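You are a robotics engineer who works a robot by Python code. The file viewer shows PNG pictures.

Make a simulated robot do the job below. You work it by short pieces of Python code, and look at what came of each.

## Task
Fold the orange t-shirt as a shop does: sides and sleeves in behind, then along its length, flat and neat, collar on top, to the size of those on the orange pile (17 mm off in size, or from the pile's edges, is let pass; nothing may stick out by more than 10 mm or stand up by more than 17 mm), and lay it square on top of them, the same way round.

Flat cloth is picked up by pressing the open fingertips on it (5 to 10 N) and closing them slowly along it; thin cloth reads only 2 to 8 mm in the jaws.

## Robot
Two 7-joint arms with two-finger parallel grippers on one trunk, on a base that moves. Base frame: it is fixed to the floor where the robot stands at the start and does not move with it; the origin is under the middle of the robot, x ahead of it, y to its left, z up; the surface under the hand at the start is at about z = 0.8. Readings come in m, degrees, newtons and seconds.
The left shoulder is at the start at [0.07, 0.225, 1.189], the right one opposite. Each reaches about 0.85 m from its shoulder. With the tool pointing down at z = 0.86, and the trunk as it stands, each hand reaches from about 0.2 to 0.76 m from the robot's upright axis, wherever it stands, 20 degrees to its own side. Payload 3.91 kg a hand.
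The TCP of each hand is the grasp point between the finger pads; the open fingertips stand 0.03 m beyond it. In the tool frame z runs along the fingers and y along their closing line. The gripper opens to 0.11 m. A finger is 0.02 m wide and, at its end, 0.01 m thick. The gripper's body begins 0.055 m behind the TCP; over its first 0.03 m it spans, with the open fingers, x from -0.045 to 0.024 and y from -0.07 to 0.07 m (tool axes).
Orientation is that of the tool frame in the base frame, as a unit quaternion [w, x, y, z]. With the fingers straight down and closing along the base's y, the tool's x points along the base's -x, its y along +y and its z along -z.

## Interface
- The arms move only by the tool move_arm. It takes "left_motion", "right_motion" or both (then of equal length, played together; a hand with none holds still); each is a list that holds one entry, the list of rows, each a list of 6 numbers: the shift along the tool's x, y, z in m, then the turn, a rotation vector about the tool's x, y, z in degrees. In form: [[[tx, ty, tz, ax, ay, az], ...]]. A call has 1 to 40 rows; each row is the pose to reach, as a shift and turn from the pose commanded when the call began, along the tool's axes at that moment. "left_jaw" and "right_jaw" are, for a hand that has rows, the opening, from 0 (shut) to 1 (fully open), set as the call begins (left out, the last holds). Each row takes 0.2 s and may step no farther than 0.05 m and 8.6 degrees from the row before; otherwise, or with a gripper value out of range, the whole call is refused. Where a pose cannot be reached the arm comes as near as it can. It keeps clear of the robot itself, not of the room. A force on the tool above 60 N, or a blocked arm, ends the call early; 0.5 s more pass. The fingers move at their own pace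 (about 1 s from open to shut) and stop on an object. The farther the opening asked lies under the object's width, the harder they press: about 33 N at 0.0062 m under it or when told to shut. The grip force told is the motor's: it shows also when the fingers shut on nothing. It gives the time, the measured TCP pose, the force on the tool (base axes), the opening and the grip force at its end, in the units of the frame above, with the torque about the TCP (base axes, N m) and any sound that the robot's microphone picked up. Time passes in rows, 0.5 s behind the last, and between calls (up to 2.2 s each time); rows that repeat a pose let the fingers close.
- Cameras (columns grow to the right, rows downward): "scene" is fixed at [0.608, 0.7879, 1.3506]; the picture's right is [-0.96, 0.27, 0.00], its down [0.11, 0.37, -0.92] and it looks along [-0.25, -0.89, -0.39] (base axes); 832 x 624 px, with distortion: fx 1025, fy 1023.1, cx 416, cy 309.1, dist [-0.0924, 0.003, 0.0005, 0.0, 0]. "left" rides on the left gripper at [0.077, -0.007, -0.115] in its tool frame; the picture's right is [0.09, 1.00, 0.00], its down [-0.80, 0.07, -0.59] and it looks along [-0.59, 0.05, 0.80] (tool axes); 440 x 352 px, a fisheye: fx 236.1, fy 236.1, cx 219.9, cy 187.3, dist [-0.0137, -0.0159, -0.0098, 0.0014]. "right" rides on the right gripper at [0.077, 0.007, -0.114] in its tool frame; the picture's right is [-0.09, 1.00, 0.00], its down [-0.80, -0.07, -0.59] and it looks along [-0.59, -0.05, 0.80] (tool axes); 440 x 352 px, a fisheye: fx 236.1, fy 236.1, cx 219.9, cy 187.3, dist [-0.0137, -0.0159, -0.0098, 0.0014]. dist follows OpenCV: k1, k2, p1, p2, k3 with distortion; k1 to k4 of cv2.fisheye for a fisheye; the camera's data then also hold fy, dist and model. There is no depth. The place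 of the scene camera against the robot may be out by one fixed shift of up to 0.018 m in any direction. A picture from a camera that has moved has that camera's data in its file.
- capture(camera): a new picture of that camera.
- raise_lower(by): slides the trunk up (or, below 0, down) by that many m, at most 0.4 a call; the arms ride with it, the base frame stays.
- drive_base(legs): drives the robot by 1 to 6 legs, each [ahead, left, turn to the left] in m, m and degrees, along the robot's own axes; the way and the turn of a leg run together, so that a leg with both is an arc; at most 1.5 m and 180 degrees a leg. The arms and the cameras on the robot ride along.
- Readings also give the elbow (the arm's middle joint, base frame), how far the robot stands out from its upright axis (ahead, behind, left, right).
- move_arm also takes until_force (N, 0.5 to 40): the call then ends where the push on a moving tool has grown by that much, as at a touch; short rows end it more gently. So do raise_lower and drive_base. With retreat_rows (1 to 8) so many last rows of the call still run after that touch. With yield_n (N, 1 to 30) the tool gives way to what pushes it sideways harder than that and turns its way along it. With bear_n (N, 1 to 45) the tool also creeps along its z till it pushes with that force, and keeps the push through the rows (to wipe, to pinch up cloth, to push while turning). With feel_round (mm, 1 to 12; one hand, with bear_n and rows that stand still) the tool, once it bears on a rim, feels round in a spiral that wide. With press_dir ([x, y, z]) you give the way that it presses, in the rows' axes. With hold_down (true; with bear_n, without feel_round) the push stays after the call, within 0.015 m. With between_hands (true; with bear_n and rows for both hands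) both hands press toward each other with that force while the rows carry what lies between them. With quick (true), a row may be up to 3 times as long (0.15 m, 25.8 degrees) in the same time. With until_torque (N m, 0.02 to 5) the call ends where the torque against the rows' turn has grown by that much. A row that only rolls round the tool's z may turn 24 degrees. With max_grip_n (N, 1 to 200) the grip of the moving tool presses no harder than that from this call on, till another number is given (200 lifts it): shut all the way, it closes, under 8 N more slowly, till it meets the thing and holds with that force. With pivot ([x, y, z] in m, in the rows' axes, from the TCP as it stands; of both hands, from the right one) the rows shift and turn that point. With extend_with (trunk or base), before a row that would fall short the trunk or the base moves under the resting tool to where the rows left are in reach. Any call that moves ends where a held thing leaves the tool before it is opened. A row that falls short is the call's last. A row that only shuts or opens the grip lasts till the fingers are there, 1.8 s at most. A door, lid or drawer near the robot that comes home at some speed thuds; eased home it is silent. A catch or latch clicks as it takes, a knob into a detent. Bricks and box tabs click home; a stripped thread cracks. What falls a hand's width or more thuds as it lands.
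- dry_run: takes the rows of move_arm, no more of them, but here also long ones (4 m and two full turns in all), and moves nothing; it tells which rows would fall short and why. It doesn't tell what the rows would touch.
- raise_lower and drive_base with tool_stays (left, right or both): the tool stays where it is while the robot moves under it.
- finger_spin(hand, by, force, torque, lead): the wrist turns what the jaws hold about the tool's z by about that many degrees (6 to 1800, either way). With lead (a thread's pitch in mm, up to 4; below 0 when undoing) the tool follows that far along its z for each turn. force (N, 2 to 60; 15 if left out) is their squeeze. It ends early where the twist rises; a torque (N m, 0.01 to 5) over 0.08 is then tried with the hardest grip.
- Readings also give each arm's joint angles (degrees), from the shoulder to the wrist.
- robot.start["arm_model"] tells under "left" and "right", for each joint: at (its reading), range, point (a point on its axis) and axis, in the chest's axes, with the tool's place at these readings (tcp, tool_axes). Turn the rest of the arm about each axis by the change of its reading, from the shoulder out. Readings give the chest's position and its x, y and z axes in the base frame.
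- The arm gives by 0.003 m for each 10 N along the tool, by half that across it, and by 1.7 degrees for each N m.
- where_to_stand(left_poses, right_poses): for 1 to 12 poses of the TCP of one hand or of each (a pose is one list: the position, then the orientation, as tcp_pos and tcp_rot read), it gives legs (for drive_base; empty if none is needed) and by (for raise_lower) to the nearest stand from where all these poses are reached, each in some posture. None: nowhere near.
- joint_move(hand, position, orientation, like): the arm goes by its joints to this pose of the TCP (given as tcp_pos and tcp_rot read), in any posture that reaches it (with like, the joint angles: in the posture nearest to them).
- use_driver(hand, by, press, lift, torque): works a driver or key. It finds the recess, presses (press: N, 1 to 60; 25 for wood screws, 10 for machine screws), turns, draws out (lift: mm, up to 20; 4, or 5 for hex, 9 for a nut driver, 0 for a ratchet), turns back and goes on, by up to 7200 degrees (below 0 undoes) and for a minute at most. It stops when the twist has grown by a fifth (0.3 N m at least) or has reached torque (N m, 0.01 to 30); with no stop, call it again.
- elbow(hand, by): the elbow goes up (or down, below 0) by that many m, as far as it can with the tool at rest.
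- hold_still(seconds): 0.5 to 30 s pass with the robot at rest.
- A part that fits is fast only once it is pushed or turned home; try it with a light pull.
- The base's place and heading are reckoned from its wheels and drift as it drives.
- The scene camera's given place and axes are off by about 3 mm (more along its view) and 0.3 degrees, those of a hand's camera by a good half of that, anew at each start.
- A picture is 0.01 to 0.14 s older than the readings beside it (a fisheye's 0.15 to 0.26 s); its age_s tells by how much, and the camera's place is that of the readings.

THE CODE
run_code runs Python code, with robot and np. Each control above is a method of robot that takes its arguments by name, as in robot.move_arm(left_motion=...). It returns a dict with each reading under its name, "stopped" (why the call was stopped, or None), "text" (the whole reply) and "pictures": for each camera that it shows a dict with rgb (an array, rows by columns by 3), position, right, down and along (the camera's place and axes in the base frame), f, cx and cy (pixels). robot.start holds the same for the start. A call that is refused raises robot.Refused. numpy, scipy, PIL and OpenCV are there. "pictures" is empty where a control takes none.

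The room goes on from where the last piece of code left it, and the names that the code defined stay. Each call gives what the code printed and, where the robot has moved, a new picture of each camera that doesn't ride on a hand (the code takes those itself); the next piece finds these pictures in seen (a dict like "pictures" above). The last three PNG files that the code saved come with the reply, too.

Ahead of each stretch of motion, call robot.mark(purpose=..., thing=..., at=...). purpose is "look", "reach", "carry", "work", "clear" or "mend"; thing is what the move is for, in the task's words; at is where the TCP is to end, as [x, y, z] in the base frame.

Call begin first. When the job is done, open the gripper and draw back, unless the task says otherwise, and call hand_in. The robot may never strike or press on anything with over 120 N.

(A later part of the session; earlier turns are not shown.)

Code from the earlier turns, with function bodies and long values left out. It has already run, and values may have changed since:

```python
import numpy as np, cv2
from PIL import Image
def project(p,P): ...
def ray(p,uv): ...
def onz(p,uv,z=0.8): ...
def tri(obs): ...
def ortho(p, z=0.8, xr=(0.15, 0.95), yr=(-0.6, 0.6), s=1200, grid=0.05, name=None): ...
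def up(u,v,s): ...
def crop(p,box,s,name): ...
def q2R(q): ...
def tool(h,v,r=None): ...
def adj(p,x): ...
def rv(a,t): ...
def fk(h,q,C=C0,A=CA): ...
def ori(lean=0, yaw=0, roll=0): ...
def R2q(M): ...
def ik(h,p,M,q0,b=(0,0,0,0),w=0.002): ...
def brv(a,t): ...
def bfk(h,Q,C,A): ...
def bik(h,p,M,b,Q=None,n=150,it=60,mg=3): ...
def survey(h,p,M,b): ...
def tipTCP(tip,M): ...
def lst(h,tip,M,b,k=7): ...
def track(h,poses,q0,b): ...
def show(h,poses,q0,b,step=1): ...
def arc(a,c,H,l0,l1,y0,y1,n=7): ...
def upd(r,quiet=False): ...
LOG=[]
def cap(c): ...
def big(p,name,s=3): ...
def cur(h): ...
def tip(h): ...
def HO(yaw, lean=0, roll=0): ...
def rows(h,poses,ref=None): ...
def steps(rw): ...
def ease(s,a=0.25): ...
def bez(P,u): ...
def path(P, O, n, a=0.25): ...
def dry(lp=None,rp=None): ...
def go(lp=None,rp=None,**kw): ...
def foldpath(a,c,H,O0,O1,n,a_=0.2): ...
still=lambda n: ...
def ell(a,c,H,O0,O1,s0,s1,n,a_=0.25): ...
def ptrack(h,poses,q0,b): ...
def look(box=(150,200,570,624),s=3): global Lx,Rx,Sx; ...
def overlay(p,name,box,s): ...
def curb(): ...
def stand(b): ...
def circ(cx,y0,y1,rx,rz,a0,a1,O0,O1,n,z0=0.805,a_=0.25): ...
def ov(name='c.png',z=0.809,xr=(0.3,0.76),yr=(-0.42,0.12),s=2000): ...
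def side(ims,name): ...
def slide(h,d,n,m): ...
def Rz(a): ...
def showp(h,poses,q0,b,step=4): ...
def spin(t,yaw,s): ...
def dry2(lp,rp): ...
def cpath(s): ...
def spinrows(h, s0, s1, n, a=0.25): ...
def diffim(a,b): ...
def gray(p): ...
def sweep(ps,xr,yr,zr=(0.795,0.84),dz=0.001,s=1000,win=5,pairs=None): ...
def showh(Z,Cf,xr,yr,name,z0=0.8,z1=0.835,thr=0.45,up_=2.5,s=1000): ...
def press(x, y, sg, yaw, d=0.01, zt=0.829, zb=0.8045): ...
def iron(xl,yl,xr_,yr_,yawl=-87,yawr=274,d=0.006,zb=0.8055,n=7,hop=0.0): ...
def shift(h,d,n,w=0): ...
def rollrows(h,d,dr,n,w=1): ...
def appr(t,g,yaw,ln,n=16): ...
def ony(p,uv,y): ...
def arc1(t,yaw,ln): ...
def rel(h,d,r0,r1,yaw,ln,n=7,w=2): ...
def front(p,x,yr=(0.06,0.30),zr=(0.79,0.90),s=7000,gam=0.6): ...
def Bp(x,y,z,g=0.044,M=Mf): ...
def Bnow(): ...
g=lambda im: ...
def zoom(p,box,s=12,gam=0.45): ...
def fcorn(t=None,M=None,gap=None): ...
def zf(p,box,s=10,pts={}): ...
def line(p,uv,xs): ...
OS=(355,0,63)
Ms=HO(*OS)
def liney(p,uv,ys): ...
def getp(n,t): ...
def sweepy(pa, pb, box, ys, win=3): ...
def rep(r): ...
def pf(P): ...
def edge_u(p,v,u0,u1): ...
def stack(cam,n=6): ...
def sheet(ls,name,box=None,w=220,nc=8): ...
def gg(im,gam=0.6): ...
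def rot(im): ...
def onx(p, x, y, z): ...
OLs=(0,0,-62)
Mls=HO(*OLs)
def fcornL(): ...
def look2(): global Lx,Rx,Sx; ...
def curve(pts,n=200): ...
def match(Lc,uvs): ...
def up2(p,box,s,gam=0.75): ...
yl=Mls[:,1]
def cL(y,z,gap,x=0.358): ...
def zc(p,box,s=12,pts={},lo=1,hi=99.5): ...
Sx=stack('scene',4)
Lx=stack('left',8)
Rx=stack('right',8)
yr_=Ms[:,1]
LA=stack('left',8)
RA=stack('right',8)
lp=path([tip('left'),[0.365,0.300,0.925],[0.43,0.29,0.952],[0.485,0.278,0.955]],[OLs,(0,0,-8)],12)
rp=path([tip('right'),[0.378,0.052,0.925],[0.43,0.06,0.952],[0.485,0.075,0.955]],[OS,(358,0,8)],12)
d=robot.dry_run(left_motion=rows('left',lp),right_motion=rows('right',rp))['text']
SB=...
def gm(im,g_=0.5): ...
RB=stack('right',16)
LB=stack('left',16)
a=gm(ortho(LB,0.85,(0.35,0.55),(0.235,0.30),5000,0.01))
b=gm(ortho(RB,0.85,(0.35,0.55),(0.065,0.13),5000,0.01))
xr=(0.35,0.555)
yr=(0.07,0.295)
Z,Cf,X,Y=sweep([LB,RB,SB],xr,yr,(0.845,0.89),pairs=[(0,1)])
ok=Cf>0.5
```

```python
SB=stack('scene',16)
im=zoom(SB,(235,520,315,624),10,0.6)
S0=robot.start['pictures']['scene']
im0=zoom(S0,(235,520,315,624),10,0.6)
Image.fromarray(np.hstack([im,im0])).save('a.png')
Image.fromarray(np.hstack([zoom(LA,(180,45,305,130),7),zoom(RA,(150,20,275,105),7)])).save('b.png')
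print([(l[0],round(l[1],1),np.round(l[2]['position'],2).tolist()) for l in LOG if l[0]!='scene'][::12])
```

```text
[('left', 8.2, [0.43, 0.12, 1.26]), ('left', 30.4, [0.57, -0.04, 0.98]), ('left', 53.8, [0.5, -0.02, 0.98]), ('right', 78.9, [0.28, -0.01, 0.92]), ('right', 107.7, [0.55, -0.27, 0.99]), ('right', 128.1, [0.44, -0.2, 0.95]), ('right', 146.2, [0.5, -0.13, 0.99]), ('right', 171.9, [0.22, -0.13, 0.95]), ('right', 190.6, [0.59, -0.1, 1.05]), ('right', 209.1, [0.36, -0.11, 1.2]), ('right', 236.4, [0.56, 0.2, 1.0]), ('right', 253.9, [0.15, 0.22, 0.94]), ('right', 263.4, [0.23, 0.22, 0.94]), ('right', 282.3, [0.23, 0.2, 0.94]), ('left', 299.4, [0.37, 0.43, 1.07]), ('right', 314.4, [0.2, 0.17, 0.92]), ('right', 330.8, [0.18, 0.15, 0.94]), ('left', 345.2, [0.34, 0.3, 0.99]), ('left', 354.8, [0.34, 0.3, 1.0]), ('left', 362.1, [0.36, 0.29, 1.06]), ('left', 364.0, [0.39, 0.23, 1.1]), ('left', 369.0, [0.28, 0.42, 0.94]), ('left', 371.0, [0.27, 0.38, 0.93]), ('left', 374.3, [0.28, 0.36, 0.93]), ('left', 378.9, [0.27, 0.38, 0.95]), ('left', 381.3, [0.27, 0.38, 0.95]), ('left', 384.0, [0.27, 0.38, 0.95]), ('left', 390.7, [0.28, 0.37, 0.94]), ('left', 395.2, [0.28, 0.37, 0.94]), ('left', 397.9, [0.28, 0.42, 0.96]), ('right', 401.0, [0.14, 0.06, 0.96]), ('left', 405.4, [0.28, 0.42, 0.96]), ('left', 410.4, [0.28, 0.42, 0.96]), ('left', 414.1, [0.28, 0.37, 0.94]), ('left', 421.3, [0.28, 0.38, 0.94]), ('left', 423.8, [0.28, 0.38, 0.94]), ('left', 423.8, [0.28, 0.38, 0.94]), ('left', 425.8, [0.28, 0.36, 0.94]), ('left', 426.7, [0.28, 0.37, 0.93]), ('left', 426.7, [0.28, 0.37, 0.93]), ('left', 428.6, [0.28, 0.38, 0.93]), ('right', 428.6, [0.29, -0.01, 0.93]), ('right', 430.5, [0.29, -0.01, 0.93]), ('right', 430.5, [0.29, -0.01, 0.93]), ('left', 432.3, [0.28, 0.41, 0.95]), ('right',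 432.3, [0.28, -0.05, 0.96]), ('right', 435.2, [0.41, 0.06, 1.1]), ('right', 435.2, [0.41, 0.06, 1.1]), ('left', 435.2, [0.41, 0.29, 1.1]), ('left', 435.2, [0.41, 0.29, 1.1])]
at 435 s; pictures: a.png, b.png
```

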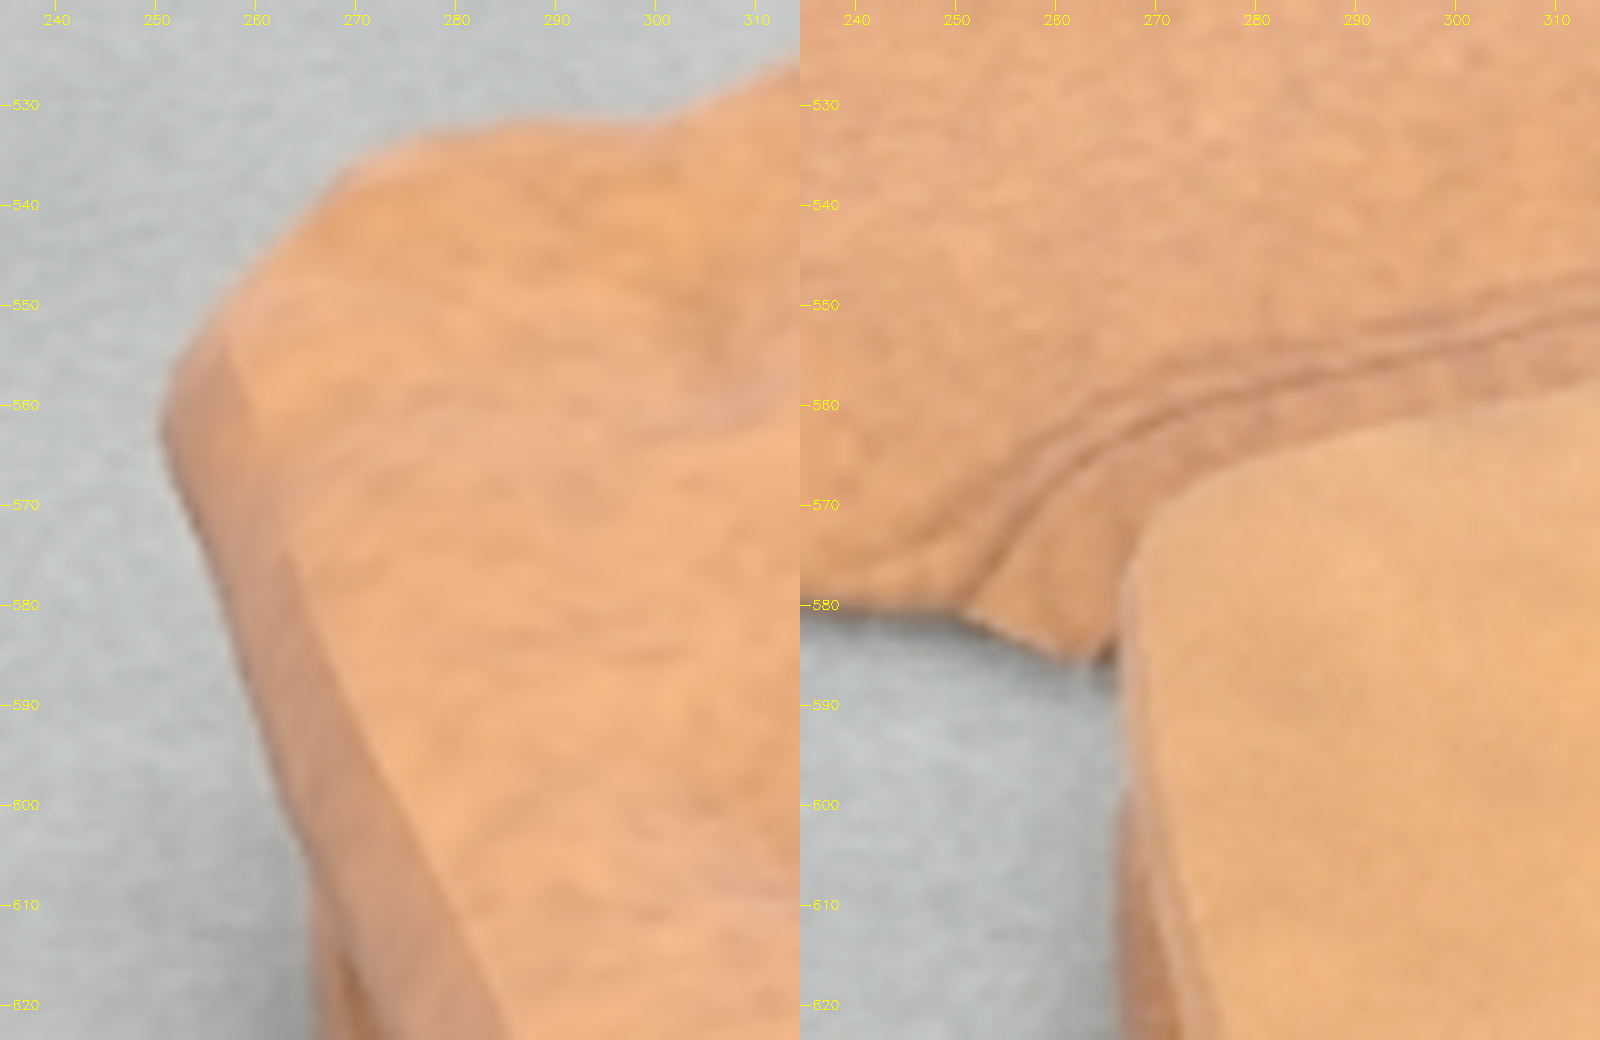

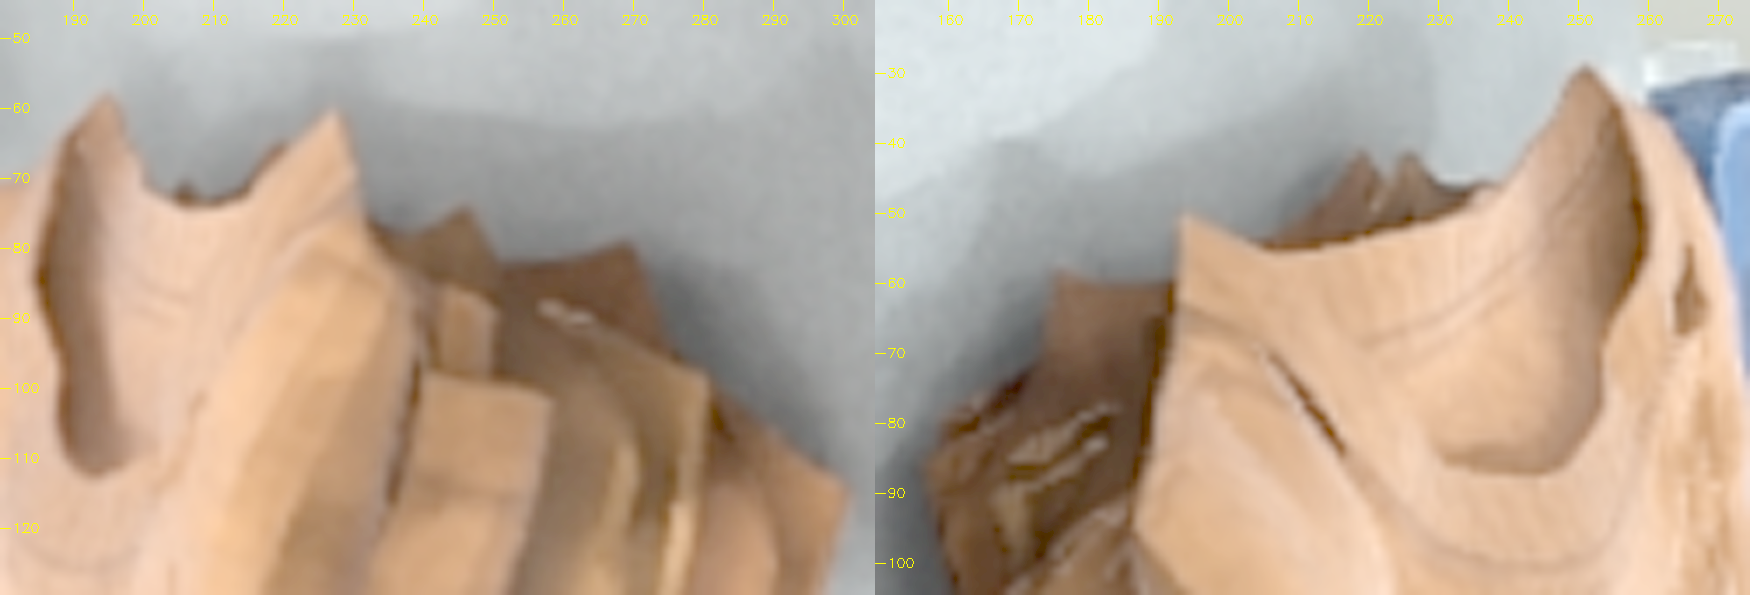

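```python
def atz(p,uv,z):
    d=ray(p,[uv])[0];return p['position']+d*(z-p['position'][2])/d[2]
for nm,p,uvs,z in [('nose',SB,[(251,562),(256,578),(263,602),(272,622)],0.853),('pile top',S0,[(266.7,580),(268.5,600),(273,622)],0.828),('pile low',S0,[(266.3,605),(266.5,622)],0.809)]:
    print(nm,[pf(atz(p,uv,z)).round(4).tolist() for uv in uvs])
for nm,a,b in [('up L',(246,74.5),(225.7,41.3)),('low L',(269.3,79),(219,41.3)),('low R',(219.5,65),(175.5,58)),('mine L',(227,60),(251,28.7)),('mine R',(194.7,57.7),(193.7,50))]:
    X,e=tri([(LA,a),(RA,b)]);print(nm,X.round(4),e,pf(X).round(4))
print(SB['position'],S0['position'])
print([(l[0],round(l[1],1),np.round(l[2]['position'],2).tolist()) for l in LOG if l[0]!='scene' and l[2]['position'][2]>1.04 and l[1]<300])
```

```text
nose [[0.5353, 0.1092], [0.5356, 0.1302], [0.5364, 0.16], [0.5348, 0.1841]]
pile top [[0.5359, 0.0977], [0.5397, 0.1232], [0.5419, 0.1502]]
pile low [[0.539, 0.1051], [0.5431, 0.1259]]
up L [0.3135 0.2232 0.8237] [0.0002, 0.0002] [0.3159 0.2294]
low L [0.3142 0.2378 0.807 ] [0.0004, 0.0004] [0.3175 0.2439]
low R [0.3164 0.1397 0.8076] [0.0002, 0.0002] [0.3139 0.1459]
mine L [0.299  0.2365 0.8535] [0.0004, 0.0004] [0.3022 0.2435]
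mine R [0.3085 0.1289 0.8374] [0.0004, 0.0004] [0.3054 0.1356]
[0.59728355 0.78003836 1.34241673] [0.608  0.7879 1.3506]
[('left', 8.2, [0.43, 0.12, 1.26]), ('right', 8.2, [0.39, -0.23, 1.05]), ('left', 26.2, [0.45, -0.04, 1.07]), ('right', 32.9, [0.53, -0.32, 1.04]), ('left', 84.4, [0.67, -0.0, 1.05]), ('left', 93.1, [0.66, 0.12, 1.05]), ('right', 93.1, [0.59, -0.27, 1.06]), ('left', 107.7, [0.54, 0.05, 1.06]), ('left', 117.6, [0.41, 0.08, 1.04]), ('left', 176.5, [0.31, 0.02, 1.09]), ('right', 176.5, [0.34, -0.12, 1.11]), ('left', 180.5, [0.49, 0.03, 1.1]), ('right', 180.5, [0.51, -0.11, 1.11]), ('right', 190.6, [0.59, -0.1, 1.05]), ('right', 192.2, [0.52, -0.1, 1.05]), ('left', 207.2, [0.34, 0.03, 1.1]), ('right', 207.2, [0.36, -0.11, 1.11]), ('left', 209.1, [0.34, 0.03, 1.19]), ('right', 209.1, [0.36, -0.11, 1.2]), ('left', 214.0, [0.22, 0.32, 1.19]), ('right', 214.0, [0.24, 0.18, 1.2]), ('left', 220.9, [0.23, 0.33, 1.14]), ('right', 220.9, [0.25, 0.19, 1.14]), ('left', 225.0, [0.4, 0.33, 1.08]), ('right', 225.0, [0.42, 0.2, 1.09]), ('left', 229.6, [0.4, 0.33, 1.08]), ('right', 229.6, [0.42, 0.2, 1.09]), ('left', 242.5, [0.41, 0.35, 1.09]), ('right', 242.5, [0.43, 0.16, 1.1]), ('left', 253.9, [0.38, 0.43, 1.07]), ('left', 256.4, [0.38, 0.43, 1.07]), ('left', 257.5, [0.38, 0.43, 1.07]), ('left', 257.5, [0.38, 0.43, 1.07]), ('left', 259.4, [0.38, 0.43, 1.07]), ('left', 261.5, [0.38, 0.43, 1.07]), ('left', 263.4, [0.38, 0.43, 1.07]), ('left', 267.1, [0.37, 0.43, 1.07]), ('left', 272.1, [0.37, 0.43, 1.07]), ('left', 276.4, [0.37, 0.43, 1.07]), ('left', 278.5, [0.37, 0.43, 1.07]), ('left', 280.8, [0.37, 0.43, 1.07]), ('left', 282.3, [0.37, 0.43, 1.07]), ('left', 285.7, [0.37, 0.43, 1.07]), ('left', 289.3, [0.37, 0.43, 1.07]), ('left', 291.6, [0.37, 0.43, 1.07]), ('left', 293.3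, [0.37, 0.43, 1.07]), ('left', 295.1, [0.37, 0.43, 1.07]), ('left', 299.4, [0.37, 0.43, 1.07])]
at 435 s; pictures: none, as the robot has not moved
```

```python
for nm,p,uvs,z in [('pile top',SB,[(266.7,580),(268.5,600),(273,622)],0.828),('pile low',SB,[(266.3,605),(266.5,622)],0.809)]:
    print(nm,[pf(atz(p,uv,z)).round(4).tolist() for uv in uvs])
P1=getp('left',8.2);P2=getp('left',209.1)
Image.fromarray(np.hstack([gm(ortho(p,0.83,(0.28,0.56),(0.06,0.31),3400,0.01),0.7) for p in(P1,P2)])).save('a.png')
```

```text
pile top [[0.5231, 0.1029], [0.5269, 0.1279], [0.5291, 0.1544]]
pile low [[0.526, 0.1098], [0.5301, 0.1302]]
at 435 s; pictures: a.png
```

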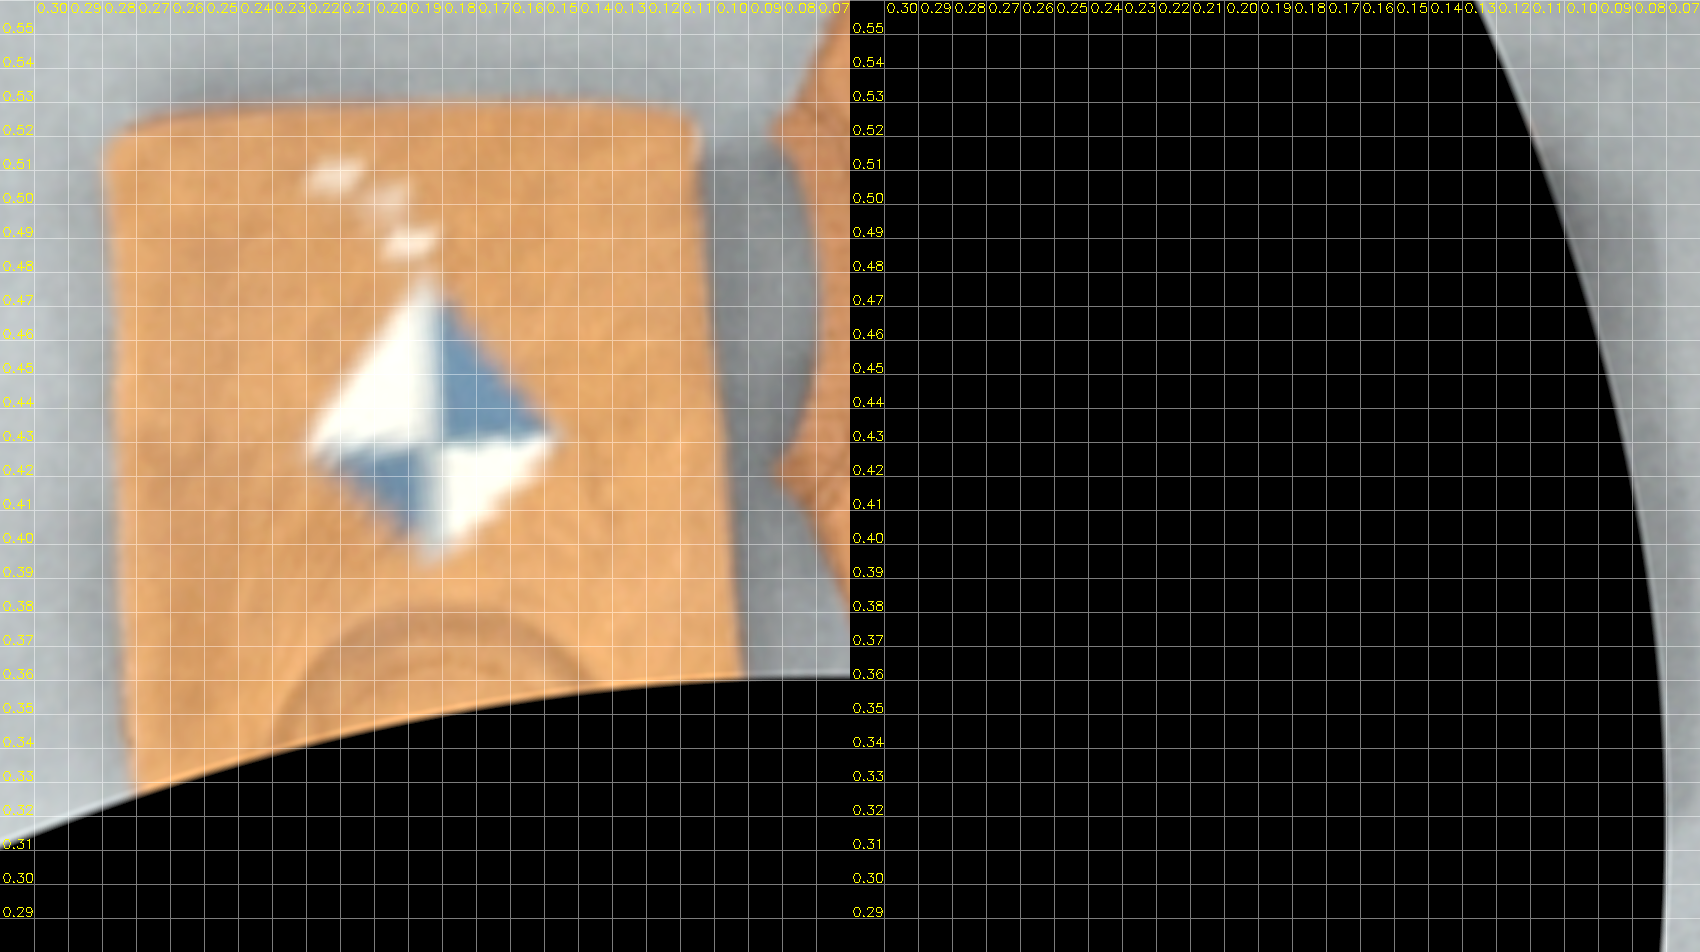

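```python
def sect(p,uvs,x,yy):
    # the plane swept by a silhouette polyline, cut at x: gives the tangent line in (y,z)
    uvs=np.array(uvs,float);out=[]
    for y in yy:
        Ps=np.array([liney(p,uv,[y])[0] for uv in uvs]);out.append((y,round(float(np.interp(x,Ps[:,0],Ps[:,2])),4)))
    return out
Image.fromarray(np.hstack([zc(LA,(205,90,265,215),9),zc(RA,(170,90,240,215),9)])).save('a.png')
for x in (0.36,0.375,0.39):
    print(x,'L under',sect(LA,[(236,110),(232,125),(230.5,140),(229.5,155),(227,170),(224,190),(222.5,210)],x,[0.25,0.26,0.27]))
    print(x,'R under',sect(RA,[(187,100),(194,115),(200,127),(203,140),(207,160),(213,180),(219,200),(221,212)],x,[0.085,0.095,0.105]))
for x in (0.37,0.38,0.39,0.40):
    r_=int((xr[1]-x)*1000);print(x,[(y,round(Z[r_,int((yr[1]-y)*1000)],3)) for y in (0.255,0.25,0.24,0.23,0.12,0.11,0.10,0.095)])
```

```text
0.36 L under [(0.25, 0.8498), (0.26, 0.8561), (0.27, 0.8624)]
0.36 R under [(0.085, 0.8587), (0.095, 0.8497), (0.105, 0.8408)]
0.375 L under [(0.25, 0.8492), (0.26, 0.8553), (0.27, 0.862)]
0.375 R under [(0.085, 0.8603), (0.095, 0.853), (0.105, 0.8456)]
0.39 L under [(0.25, 0.849), (0.26, 0.8558), (0.27, 0.8625)]
0.39 R under [(0.085, 0.8604), (0.095, 0.8533), (0.105, 0.8463)]
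0.37 [(0.255, np.float64(0.867)), (0.25, np.float64(0.877)), (0.24, np.float64(0.874)), (0.23, np.float64(0.872)), (0.12, np.float64(0.862)), (0.11, np.float64(0.867)), (0.1, np.float64(0.869)), (0.095, np.float64(0.869))]
0.38 [(0.255, np.float64(0.868)), (0.25, np.float64(0.876)), (0.24, np.float64(0.874)), (0.23, np.float64(0.873)), (0.12, np.float64(0.861)), (0.11, np.float64(0.864)), (0.1, np.float64(0.869)), (0.095, np.float64(0.87))]
0.39 [(0.255, np.float64(0.875)), (0.25, np.float64(0.876)), (0.24, np.float64(0.875)), (0.23, np.float64(0.873)), (0.12, np.float64(0.863)), (0.11, np.float64(0.865)), (0.1, np.float64(0.867)), (0.095, np.float64(0.87))]
0.4 [(0.255, np.float64(0.876)), (0.25, np.float64(0.877)), (0.24, np.float64(0.876)), (0.23, np.float64(0.875)), (0.12, np.float64(0.866)), (0.11, np.float64(0.867)), (0.1, np.float64(0.879)), (0.095, np.float64(0.861))]
at 435 s; pictures: a.png
```

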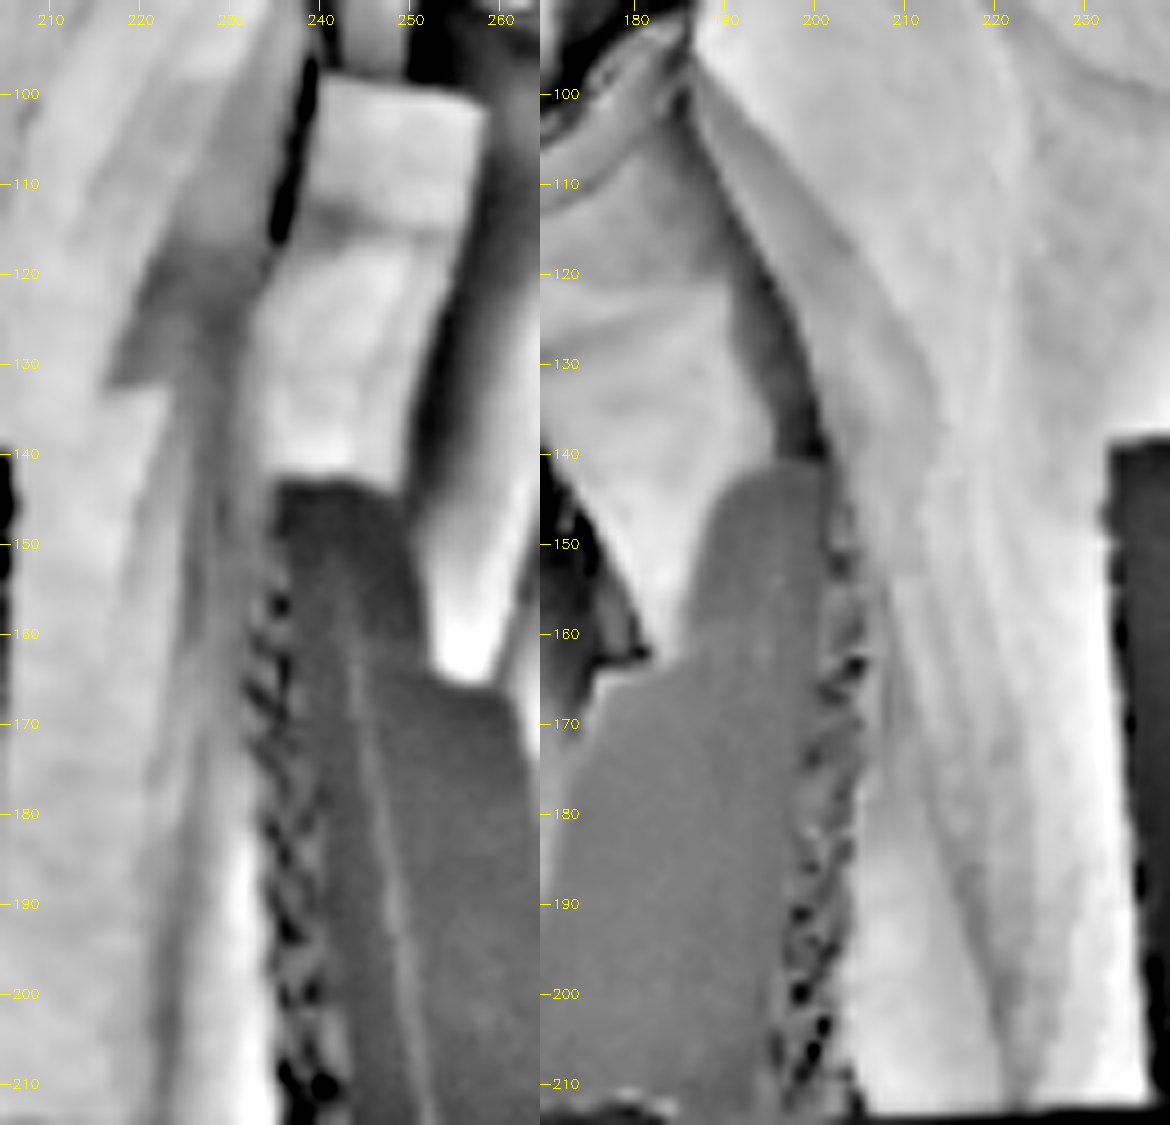

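```python
gl,gr=0.033,0.028
def cLf(y,z,gap,x=0.375): return np.array([x,y,z])-yl*gap/2
def cRf(y,z,gap,x=0.383): return np.array([x,y,z])+yr_*gap/2
eL=cLf(0.2745,0.8585,gl);eR=cRf(0.0790,0.8590,gr,0.381)
lp=path([tip('left'),[0.41,0.300,0.950],[0.375,0.305,0.898],eL],[(0,0,-8),(0,0,-45),OLs,OLs],12,0.2)
rp=path([tip('right'),[0.415,0.055,0.950],[0.378,0.048,0.896],eR],[(358,0,8),(356,0,45),OS,OS],12,0.2)
lp+=[(cLf(y,z,gl),Mls) for y,z in [(0.2700,0.8558),(0.2655,0.8530),(0.2610,0.8512),(0.2565,0.8503),(0.2530,0.8500)]]
rp+=[(cRf(y,z,gr,x),Ms) for y,z,x in [(0.0835,0.8558,0.3814),(0.0880,0.8528,0.3818),(0.0925,0.8510,0.3822),(0.0970,0.8502,0.3826),(0.1005,0.8500,0.383)]]
print(steps(rows('left',lp)),steps(rows('right',rp)))
for (a,A),(b,B) in zip(lp,rp): print((a+A[:,1]*gl/2).round(3),(a-A[:,1]*gl/2).round(3),'|',(b-B[:,1]*gr/2).round(3),(b+B[:,1]*gr/2).round(3))
d=robot.dry_run(left_motion=rows('left',lp),right_motion=rows('right',rp))['text'];print(d)
```

```text
(np.float64(0.023), np.float64(9.5)) (np.float64(0.022), np.float64(9.6))
[0.48  0.295 0.951] [0.48  0.263 0.957] | [0.479 0.059 0.953] [0.48  0.087 0.958]
[0.466 0.299 0.947] [0.466 0.267 0.957] | [0.466 0.056 0.949] [0.468 0.083 0.957]
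[0.447 0.303 0.94 ] [0.447 0.273 0.955] | [0.448 0.053 0.942] [0.449 0.077 0.954]
[0.43  0.305 0.931] [0.43  0.279 0.95 ] | [0.431 0.05  0.932] [0.433 0.073 0.948]
[0.414 0.306 0.92 ] [0.414 0.282 0.943] | [0.417 0.049 0.921] [0.418 0.069 0.941]
[0.402 0.306 0.909] [0.402 0.284 0.934] | [0.405 0.049 0.91 ] [0.406 0.068 0.931]
[0.392 0.303 0.897] [0.392 0.284 0.924] | [0.395 0.052 0.898] [0.397 0.068 0.921]
[0.384 0.299 0.886] [0.384 0.281 0.914] | [0.388 0.056 0.887] [0.389 0.071 0.91 ]
[0.379 0.292 0.875] [0.379 0.276 0.904] | [0.383 0.062 0.876] [0.384 0.076 0.9  ]
[0.376 0.284 0.866] [0.376 0.268 0.895] | [0.381 0.07  0.866] [0.382 0.083 0.891]
[0.375 0.277 0.86 ] [0.375 0.261 0.889] | [0.381 0.077 0.861] [0.382 0.089 0.886]
[0.375 0.274 0.858] [0.375 0.259 0.888] | [0.381 0.079 0.859] [0.382 0.092 0.884]
[0.375 0.27  0.856] [0.375 0.255 0.885] | [0.381 0.084 0.856] [0.383 0.096 0.881]
[0.375 0.266 0.853] [0.375 0.25  0.882] | [0.382 0.088 0.853] [0.383 0.101 0.878]
[0.375 0.261 0.851] [0.375 0.246 0.88 ] | [0.382 0.092 0.851] [0.383 0.105 0.876]
[0.375 0.256 0.85 ] [0.375 0.241 0.879] | [0.383 0.097 0.85 ] [0.384 0.11  0.875]
[0.375 0.253 0.85 ] [0.375 0.238 0.879] | [0.383 0.1   0.85 ] [0.384 0.113 0.875]
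every row is in reach
at 435 s; pictures: scene
```

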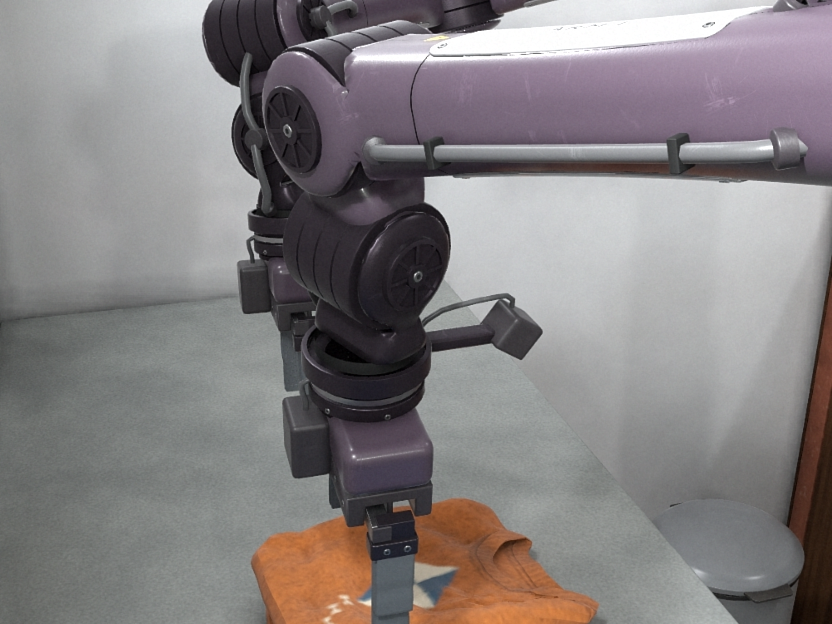

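```python
lp=path([tip('left'),[0.41,0.300,0.950],[0.375,0.305,0.898],eL],[(0,0,-8),(0,0,-40),OLs,OLs],14,0.2)
rp=path([tip('right'),[0.415,0.055,0.950],[0.378,0.048,0.896],eR],[(358,0,8),(356,0,40),OS,OS],14,0.2)
lp+=[(cLf(y,z,gl),Mls) for y,z in [(0.2700,0.8558),(0.2655,0.8530),(0.2610,0.8512),(0.2565,0.8503),(0.2530,0.8500)]]
rp+=[(cRf(y,z,gr,x),Ms) for y,z,x in [(0.0835,0.8558,0.3814),(0.0880,0.8528,0.3818),(0.0925,0.8510,0.3822),(0.0970,0.8502,0.3826),(0.1005,0.8500,0.383)]]
print(steps(rows('left',lp)),steps(rows('right',rp)))
d=robot.dry_run(left_motion=rows('left',lp),right_motion=rows('right',rp))['text'];print(d)
if d.startswith('every'):
    robot.mark(purpose='reach',thing="orange t-shirt's top half, by its side folds",at=tipTCP(*rp[-1]).round(4).tolist())
    r=go(lp,rp,left_jaw=gl/0.11,right_jaw=gr/0.11)
    def look3():
        global Lx,Rx,Sx
        Lx=stack('left',4);Rx=stack('right',4);Sx=stack('scene',3)
        Image.fromarray(np.hstack([zf(Lx,(140,5,300,215),5,fcornL()),zf(Rx,(140,5,300,215),5,fcorn())])).save('c.png')
        crop(Sx,(230,470,620,624),4,'b.png')
    look3()
```

```text
(np.float64(0.019), np.float64(7.5)) (np.float64(0.019), np.float64(7.5))
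every row is in reach
t 439.4 stopped None
  l tip [0.3748, 0.2457, 0.8642] F [1.8, -0.5, -0.4] gap 0.033 grip 0.2 q [47.2, 49.7, -94.6, 95.4, -17.0, 22.4, 123.5] el [0.201, 0.68, 1.187]
  r tip [0.3842, 0.1078, 0.8615] F [1.3, -1.3, -1.1] gap 0.0278 grip 0.0 q [31.2, 62.2, -73.8, 92.0, -27.1, 33.9, 113.4] el [0.132, -0.242, 1.199]
at 439 s; pictures: scene, c.png, b.png
```

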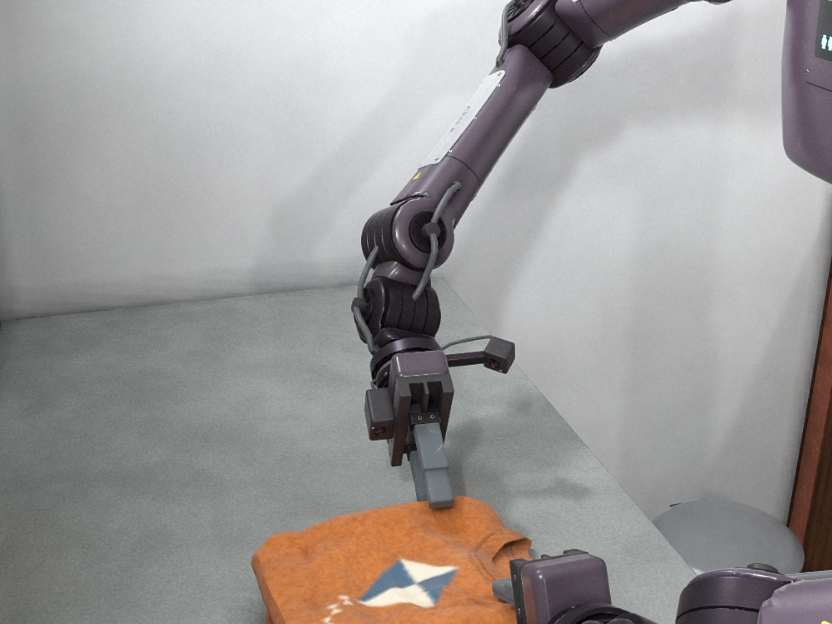

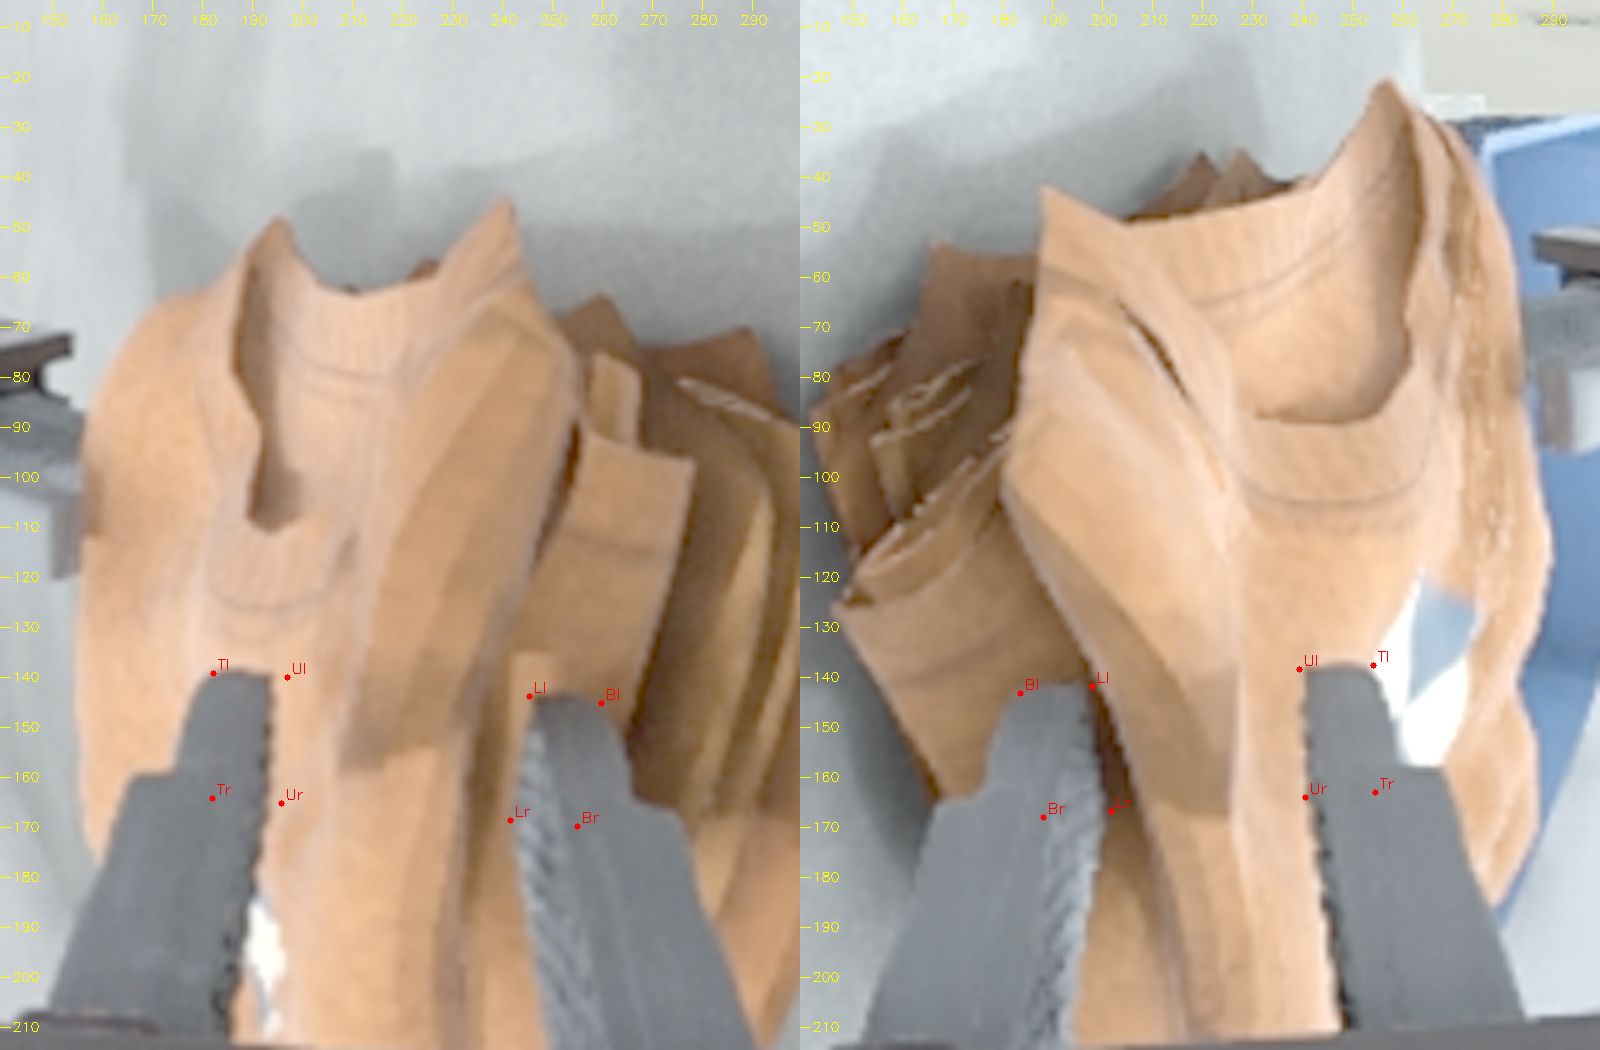

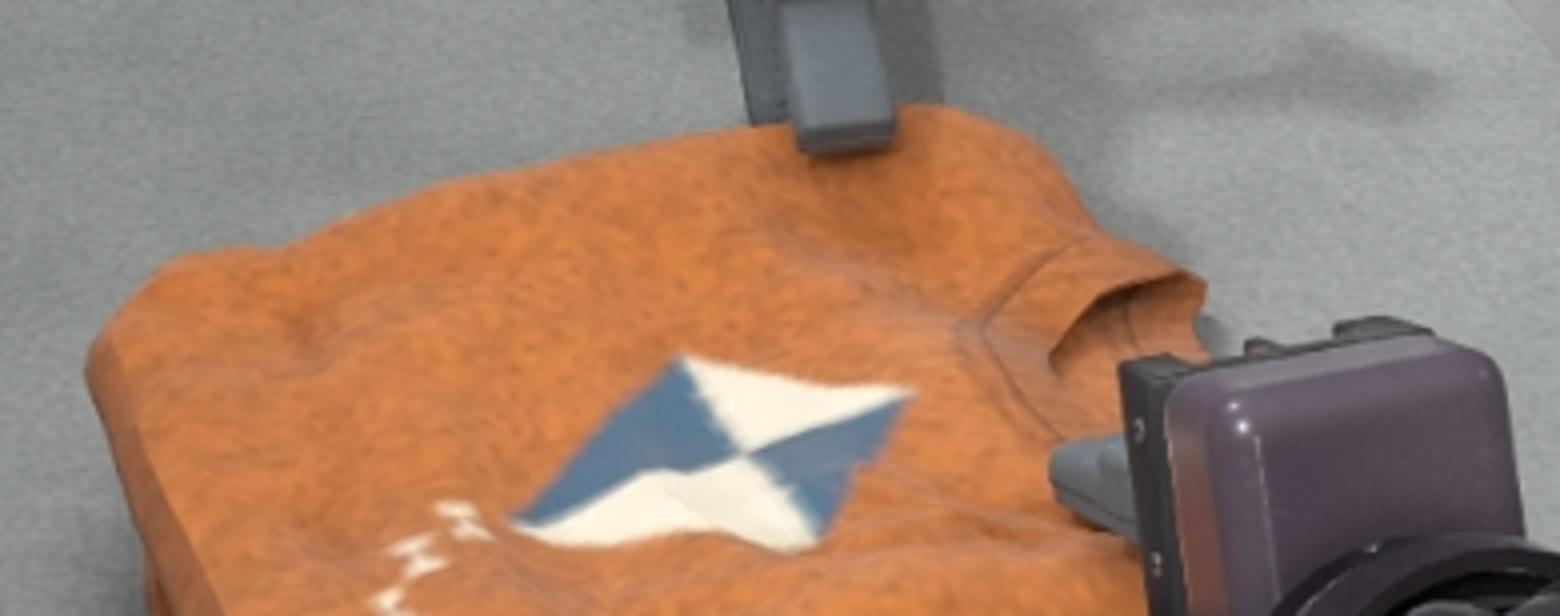

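```python
gl,gr=0.0055,0.0058
a0=tip('left');a1=cLf(0.2535,0.8560,gl);b0=tip('right');b1=cRf(0.1005,0.8555,gr,0.384)
lp=[(a0+(a1-a0)*s,Mls) for s in (0.5,1,1)];rp=[(b0+(b1-b0)*s,Ms) for s in (0.5,1,1)]
robot.mark(purpose='reach',thing="orange t-shirt's top half, by its side folds",at=tipTCP(*rp[-1]).round(4).tolist())
r=go(lp,rp,left_jaw=gl/0.11,right_jaw=gr/0.11)
look3()
def nose():
    return [round(float(pf(atz(Sx,(edge_u(Sx,v,240,290),v),0.853))[0]),4) for v in (565,578,590,600)]
print(nose())
```

```text
t 440.7 stopped None
  l tip [0.3752, 0.2521, 0.8584] F [1.7, -1.3, -0.6] gap 0.0038 grip 25.7 q [46.6, 49.9, -94.6, 94.3, -16.7, 23.5, 122.8] el [0.199, 0.681, 1.186]
  r tip [0.3836, 0.1016, 0.8581] F [0.3, 0.2, -1.0] gap 0.0043 grip 13.3 q [30.7, 62.4, -73.6, 91.1, -27.0, 35.0, 113.1] el [0.13, -0.242, 1.199]
[0.5345, 0.5341, 0.5344, 0.5345]
at 441 s; pictures: scene, c.png, b.png
```

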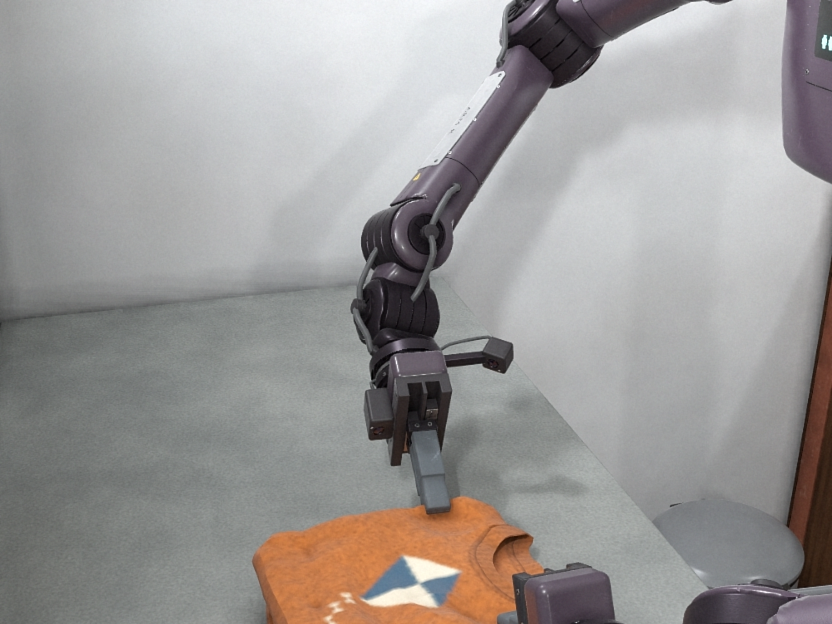

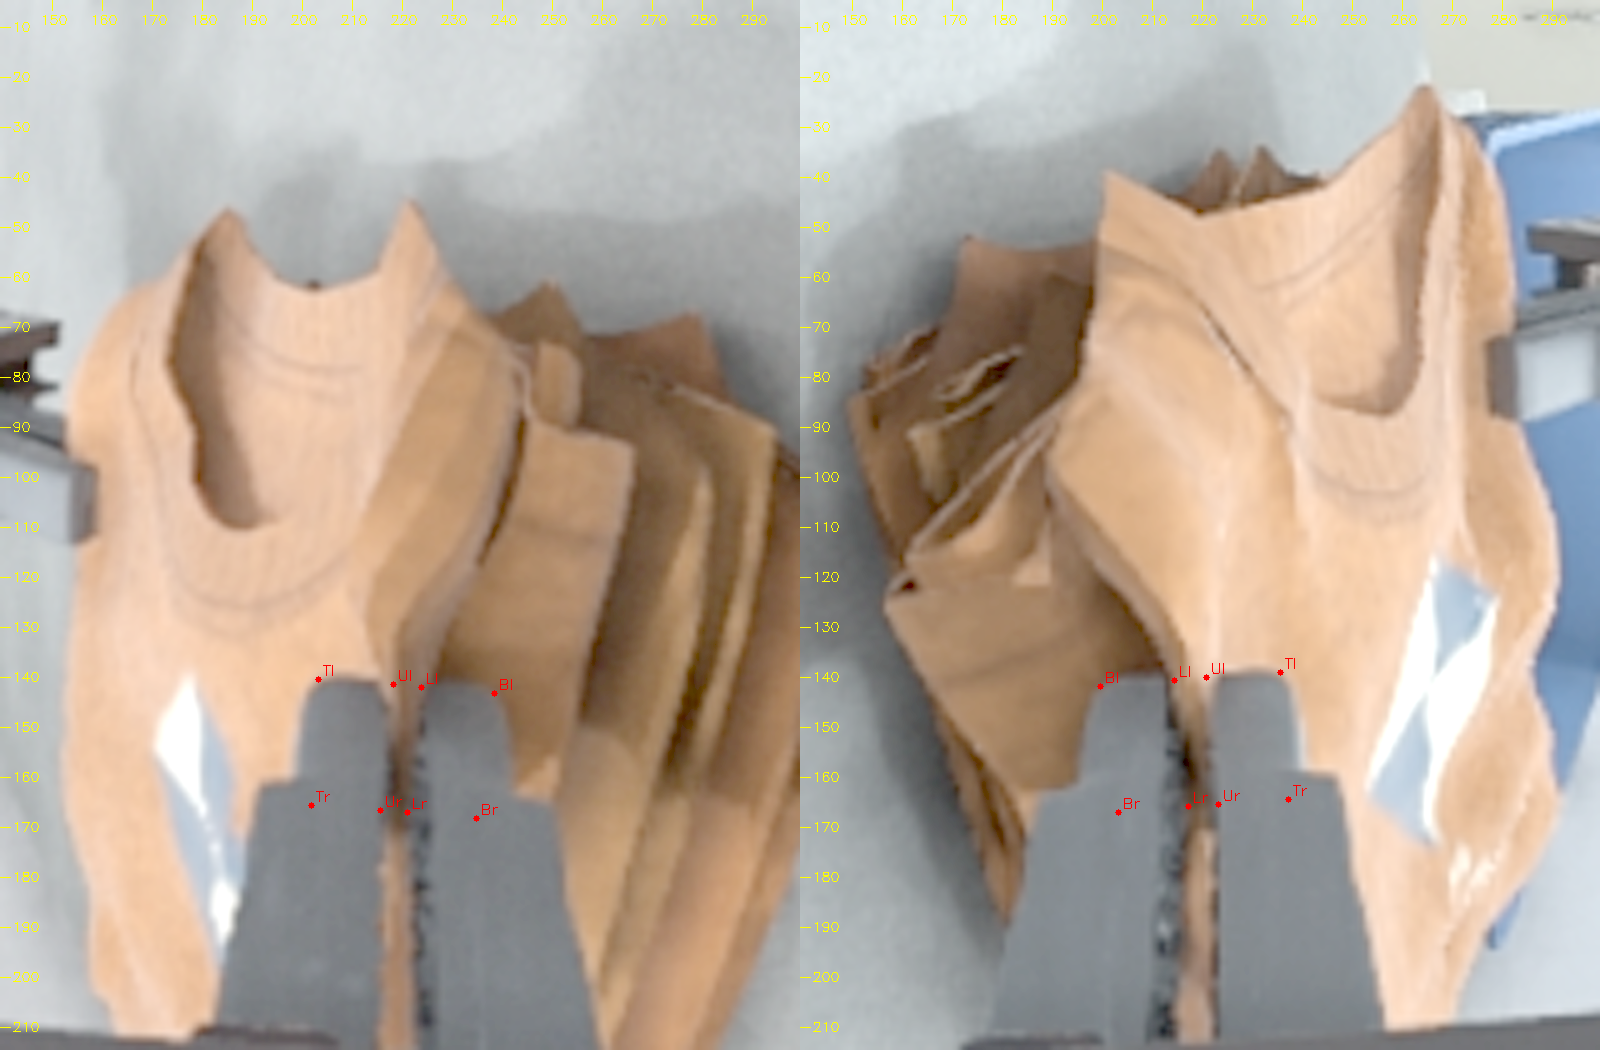

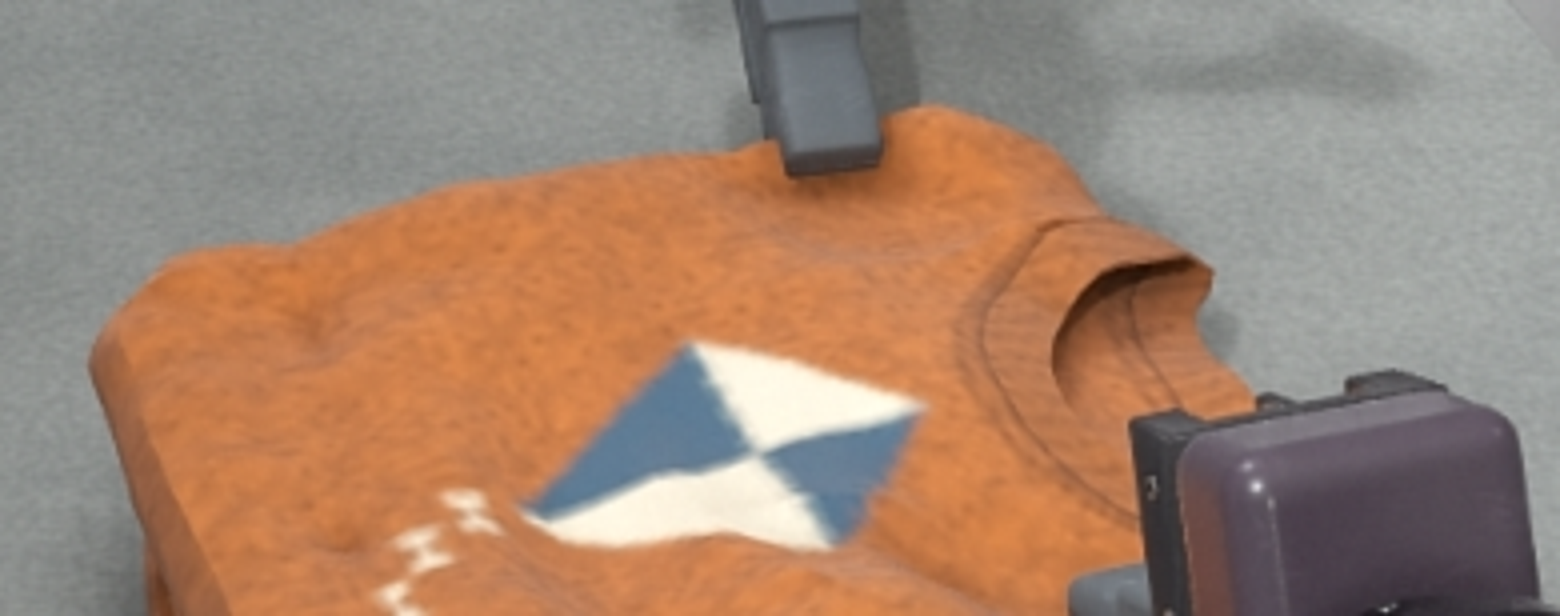

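```python
print('collar L',tri([(Lx,(221.3,44.5)),(Rx,(264,21.5))]))
print('collar R',tri([(Lx,(185,46)),(Rx,(201,38.5))]))
a0=tip('left');b0=tip('right')
lp=path([a0,a0+[0.001,0,0.008],a0+[0.010,0.0005,0.008],a0+[0.0145,0.0008,0.006]],[OLs],8)
rp=path([b0,b0+[0.001,0,0.008],b0+[0.009,0,0.008],b0+[0.0125,0.0002,0.006]],[OS],8)
robot.mark(purpose='work',thing="orange t-shirt's top half",at=tipTCP(*rp[-1]).round(4).tolist())
r=go(lp,rp)
look3();print(nose())
```

```text
collar L (array([0.30121241, 0.23573369, 0.85591014]), [0.0001, 0.0001])
collar R (array([0.30772221, 0.12968267, 0.84187851]), [0.0001, 0.0001])
t 443.0 stopped None
  l tip [0.39, 0.2528, 0.8643] F [-0.4, -2.6, -0.8] gap 0.0061 grip 1.2 q [47.9, 49.2, -93.7, 92.9, -18.3, 24.5, 123.6] el [0.204, 0.679, 1.188]
  r tip [0.3967, 0.1022, 0.8642] F [0.0, -1.4, -2.0] gap 0.0059 grip 1.5 q [32.2, 61.6, -73.1, 90.0, -28.6, 35.3, 113.0] el [0.136, -0.24, 1.198]
[0.5403, 0.5422, 0.542, 0.5422]
at 443 s; pictures: scene, c.png, b.png
```

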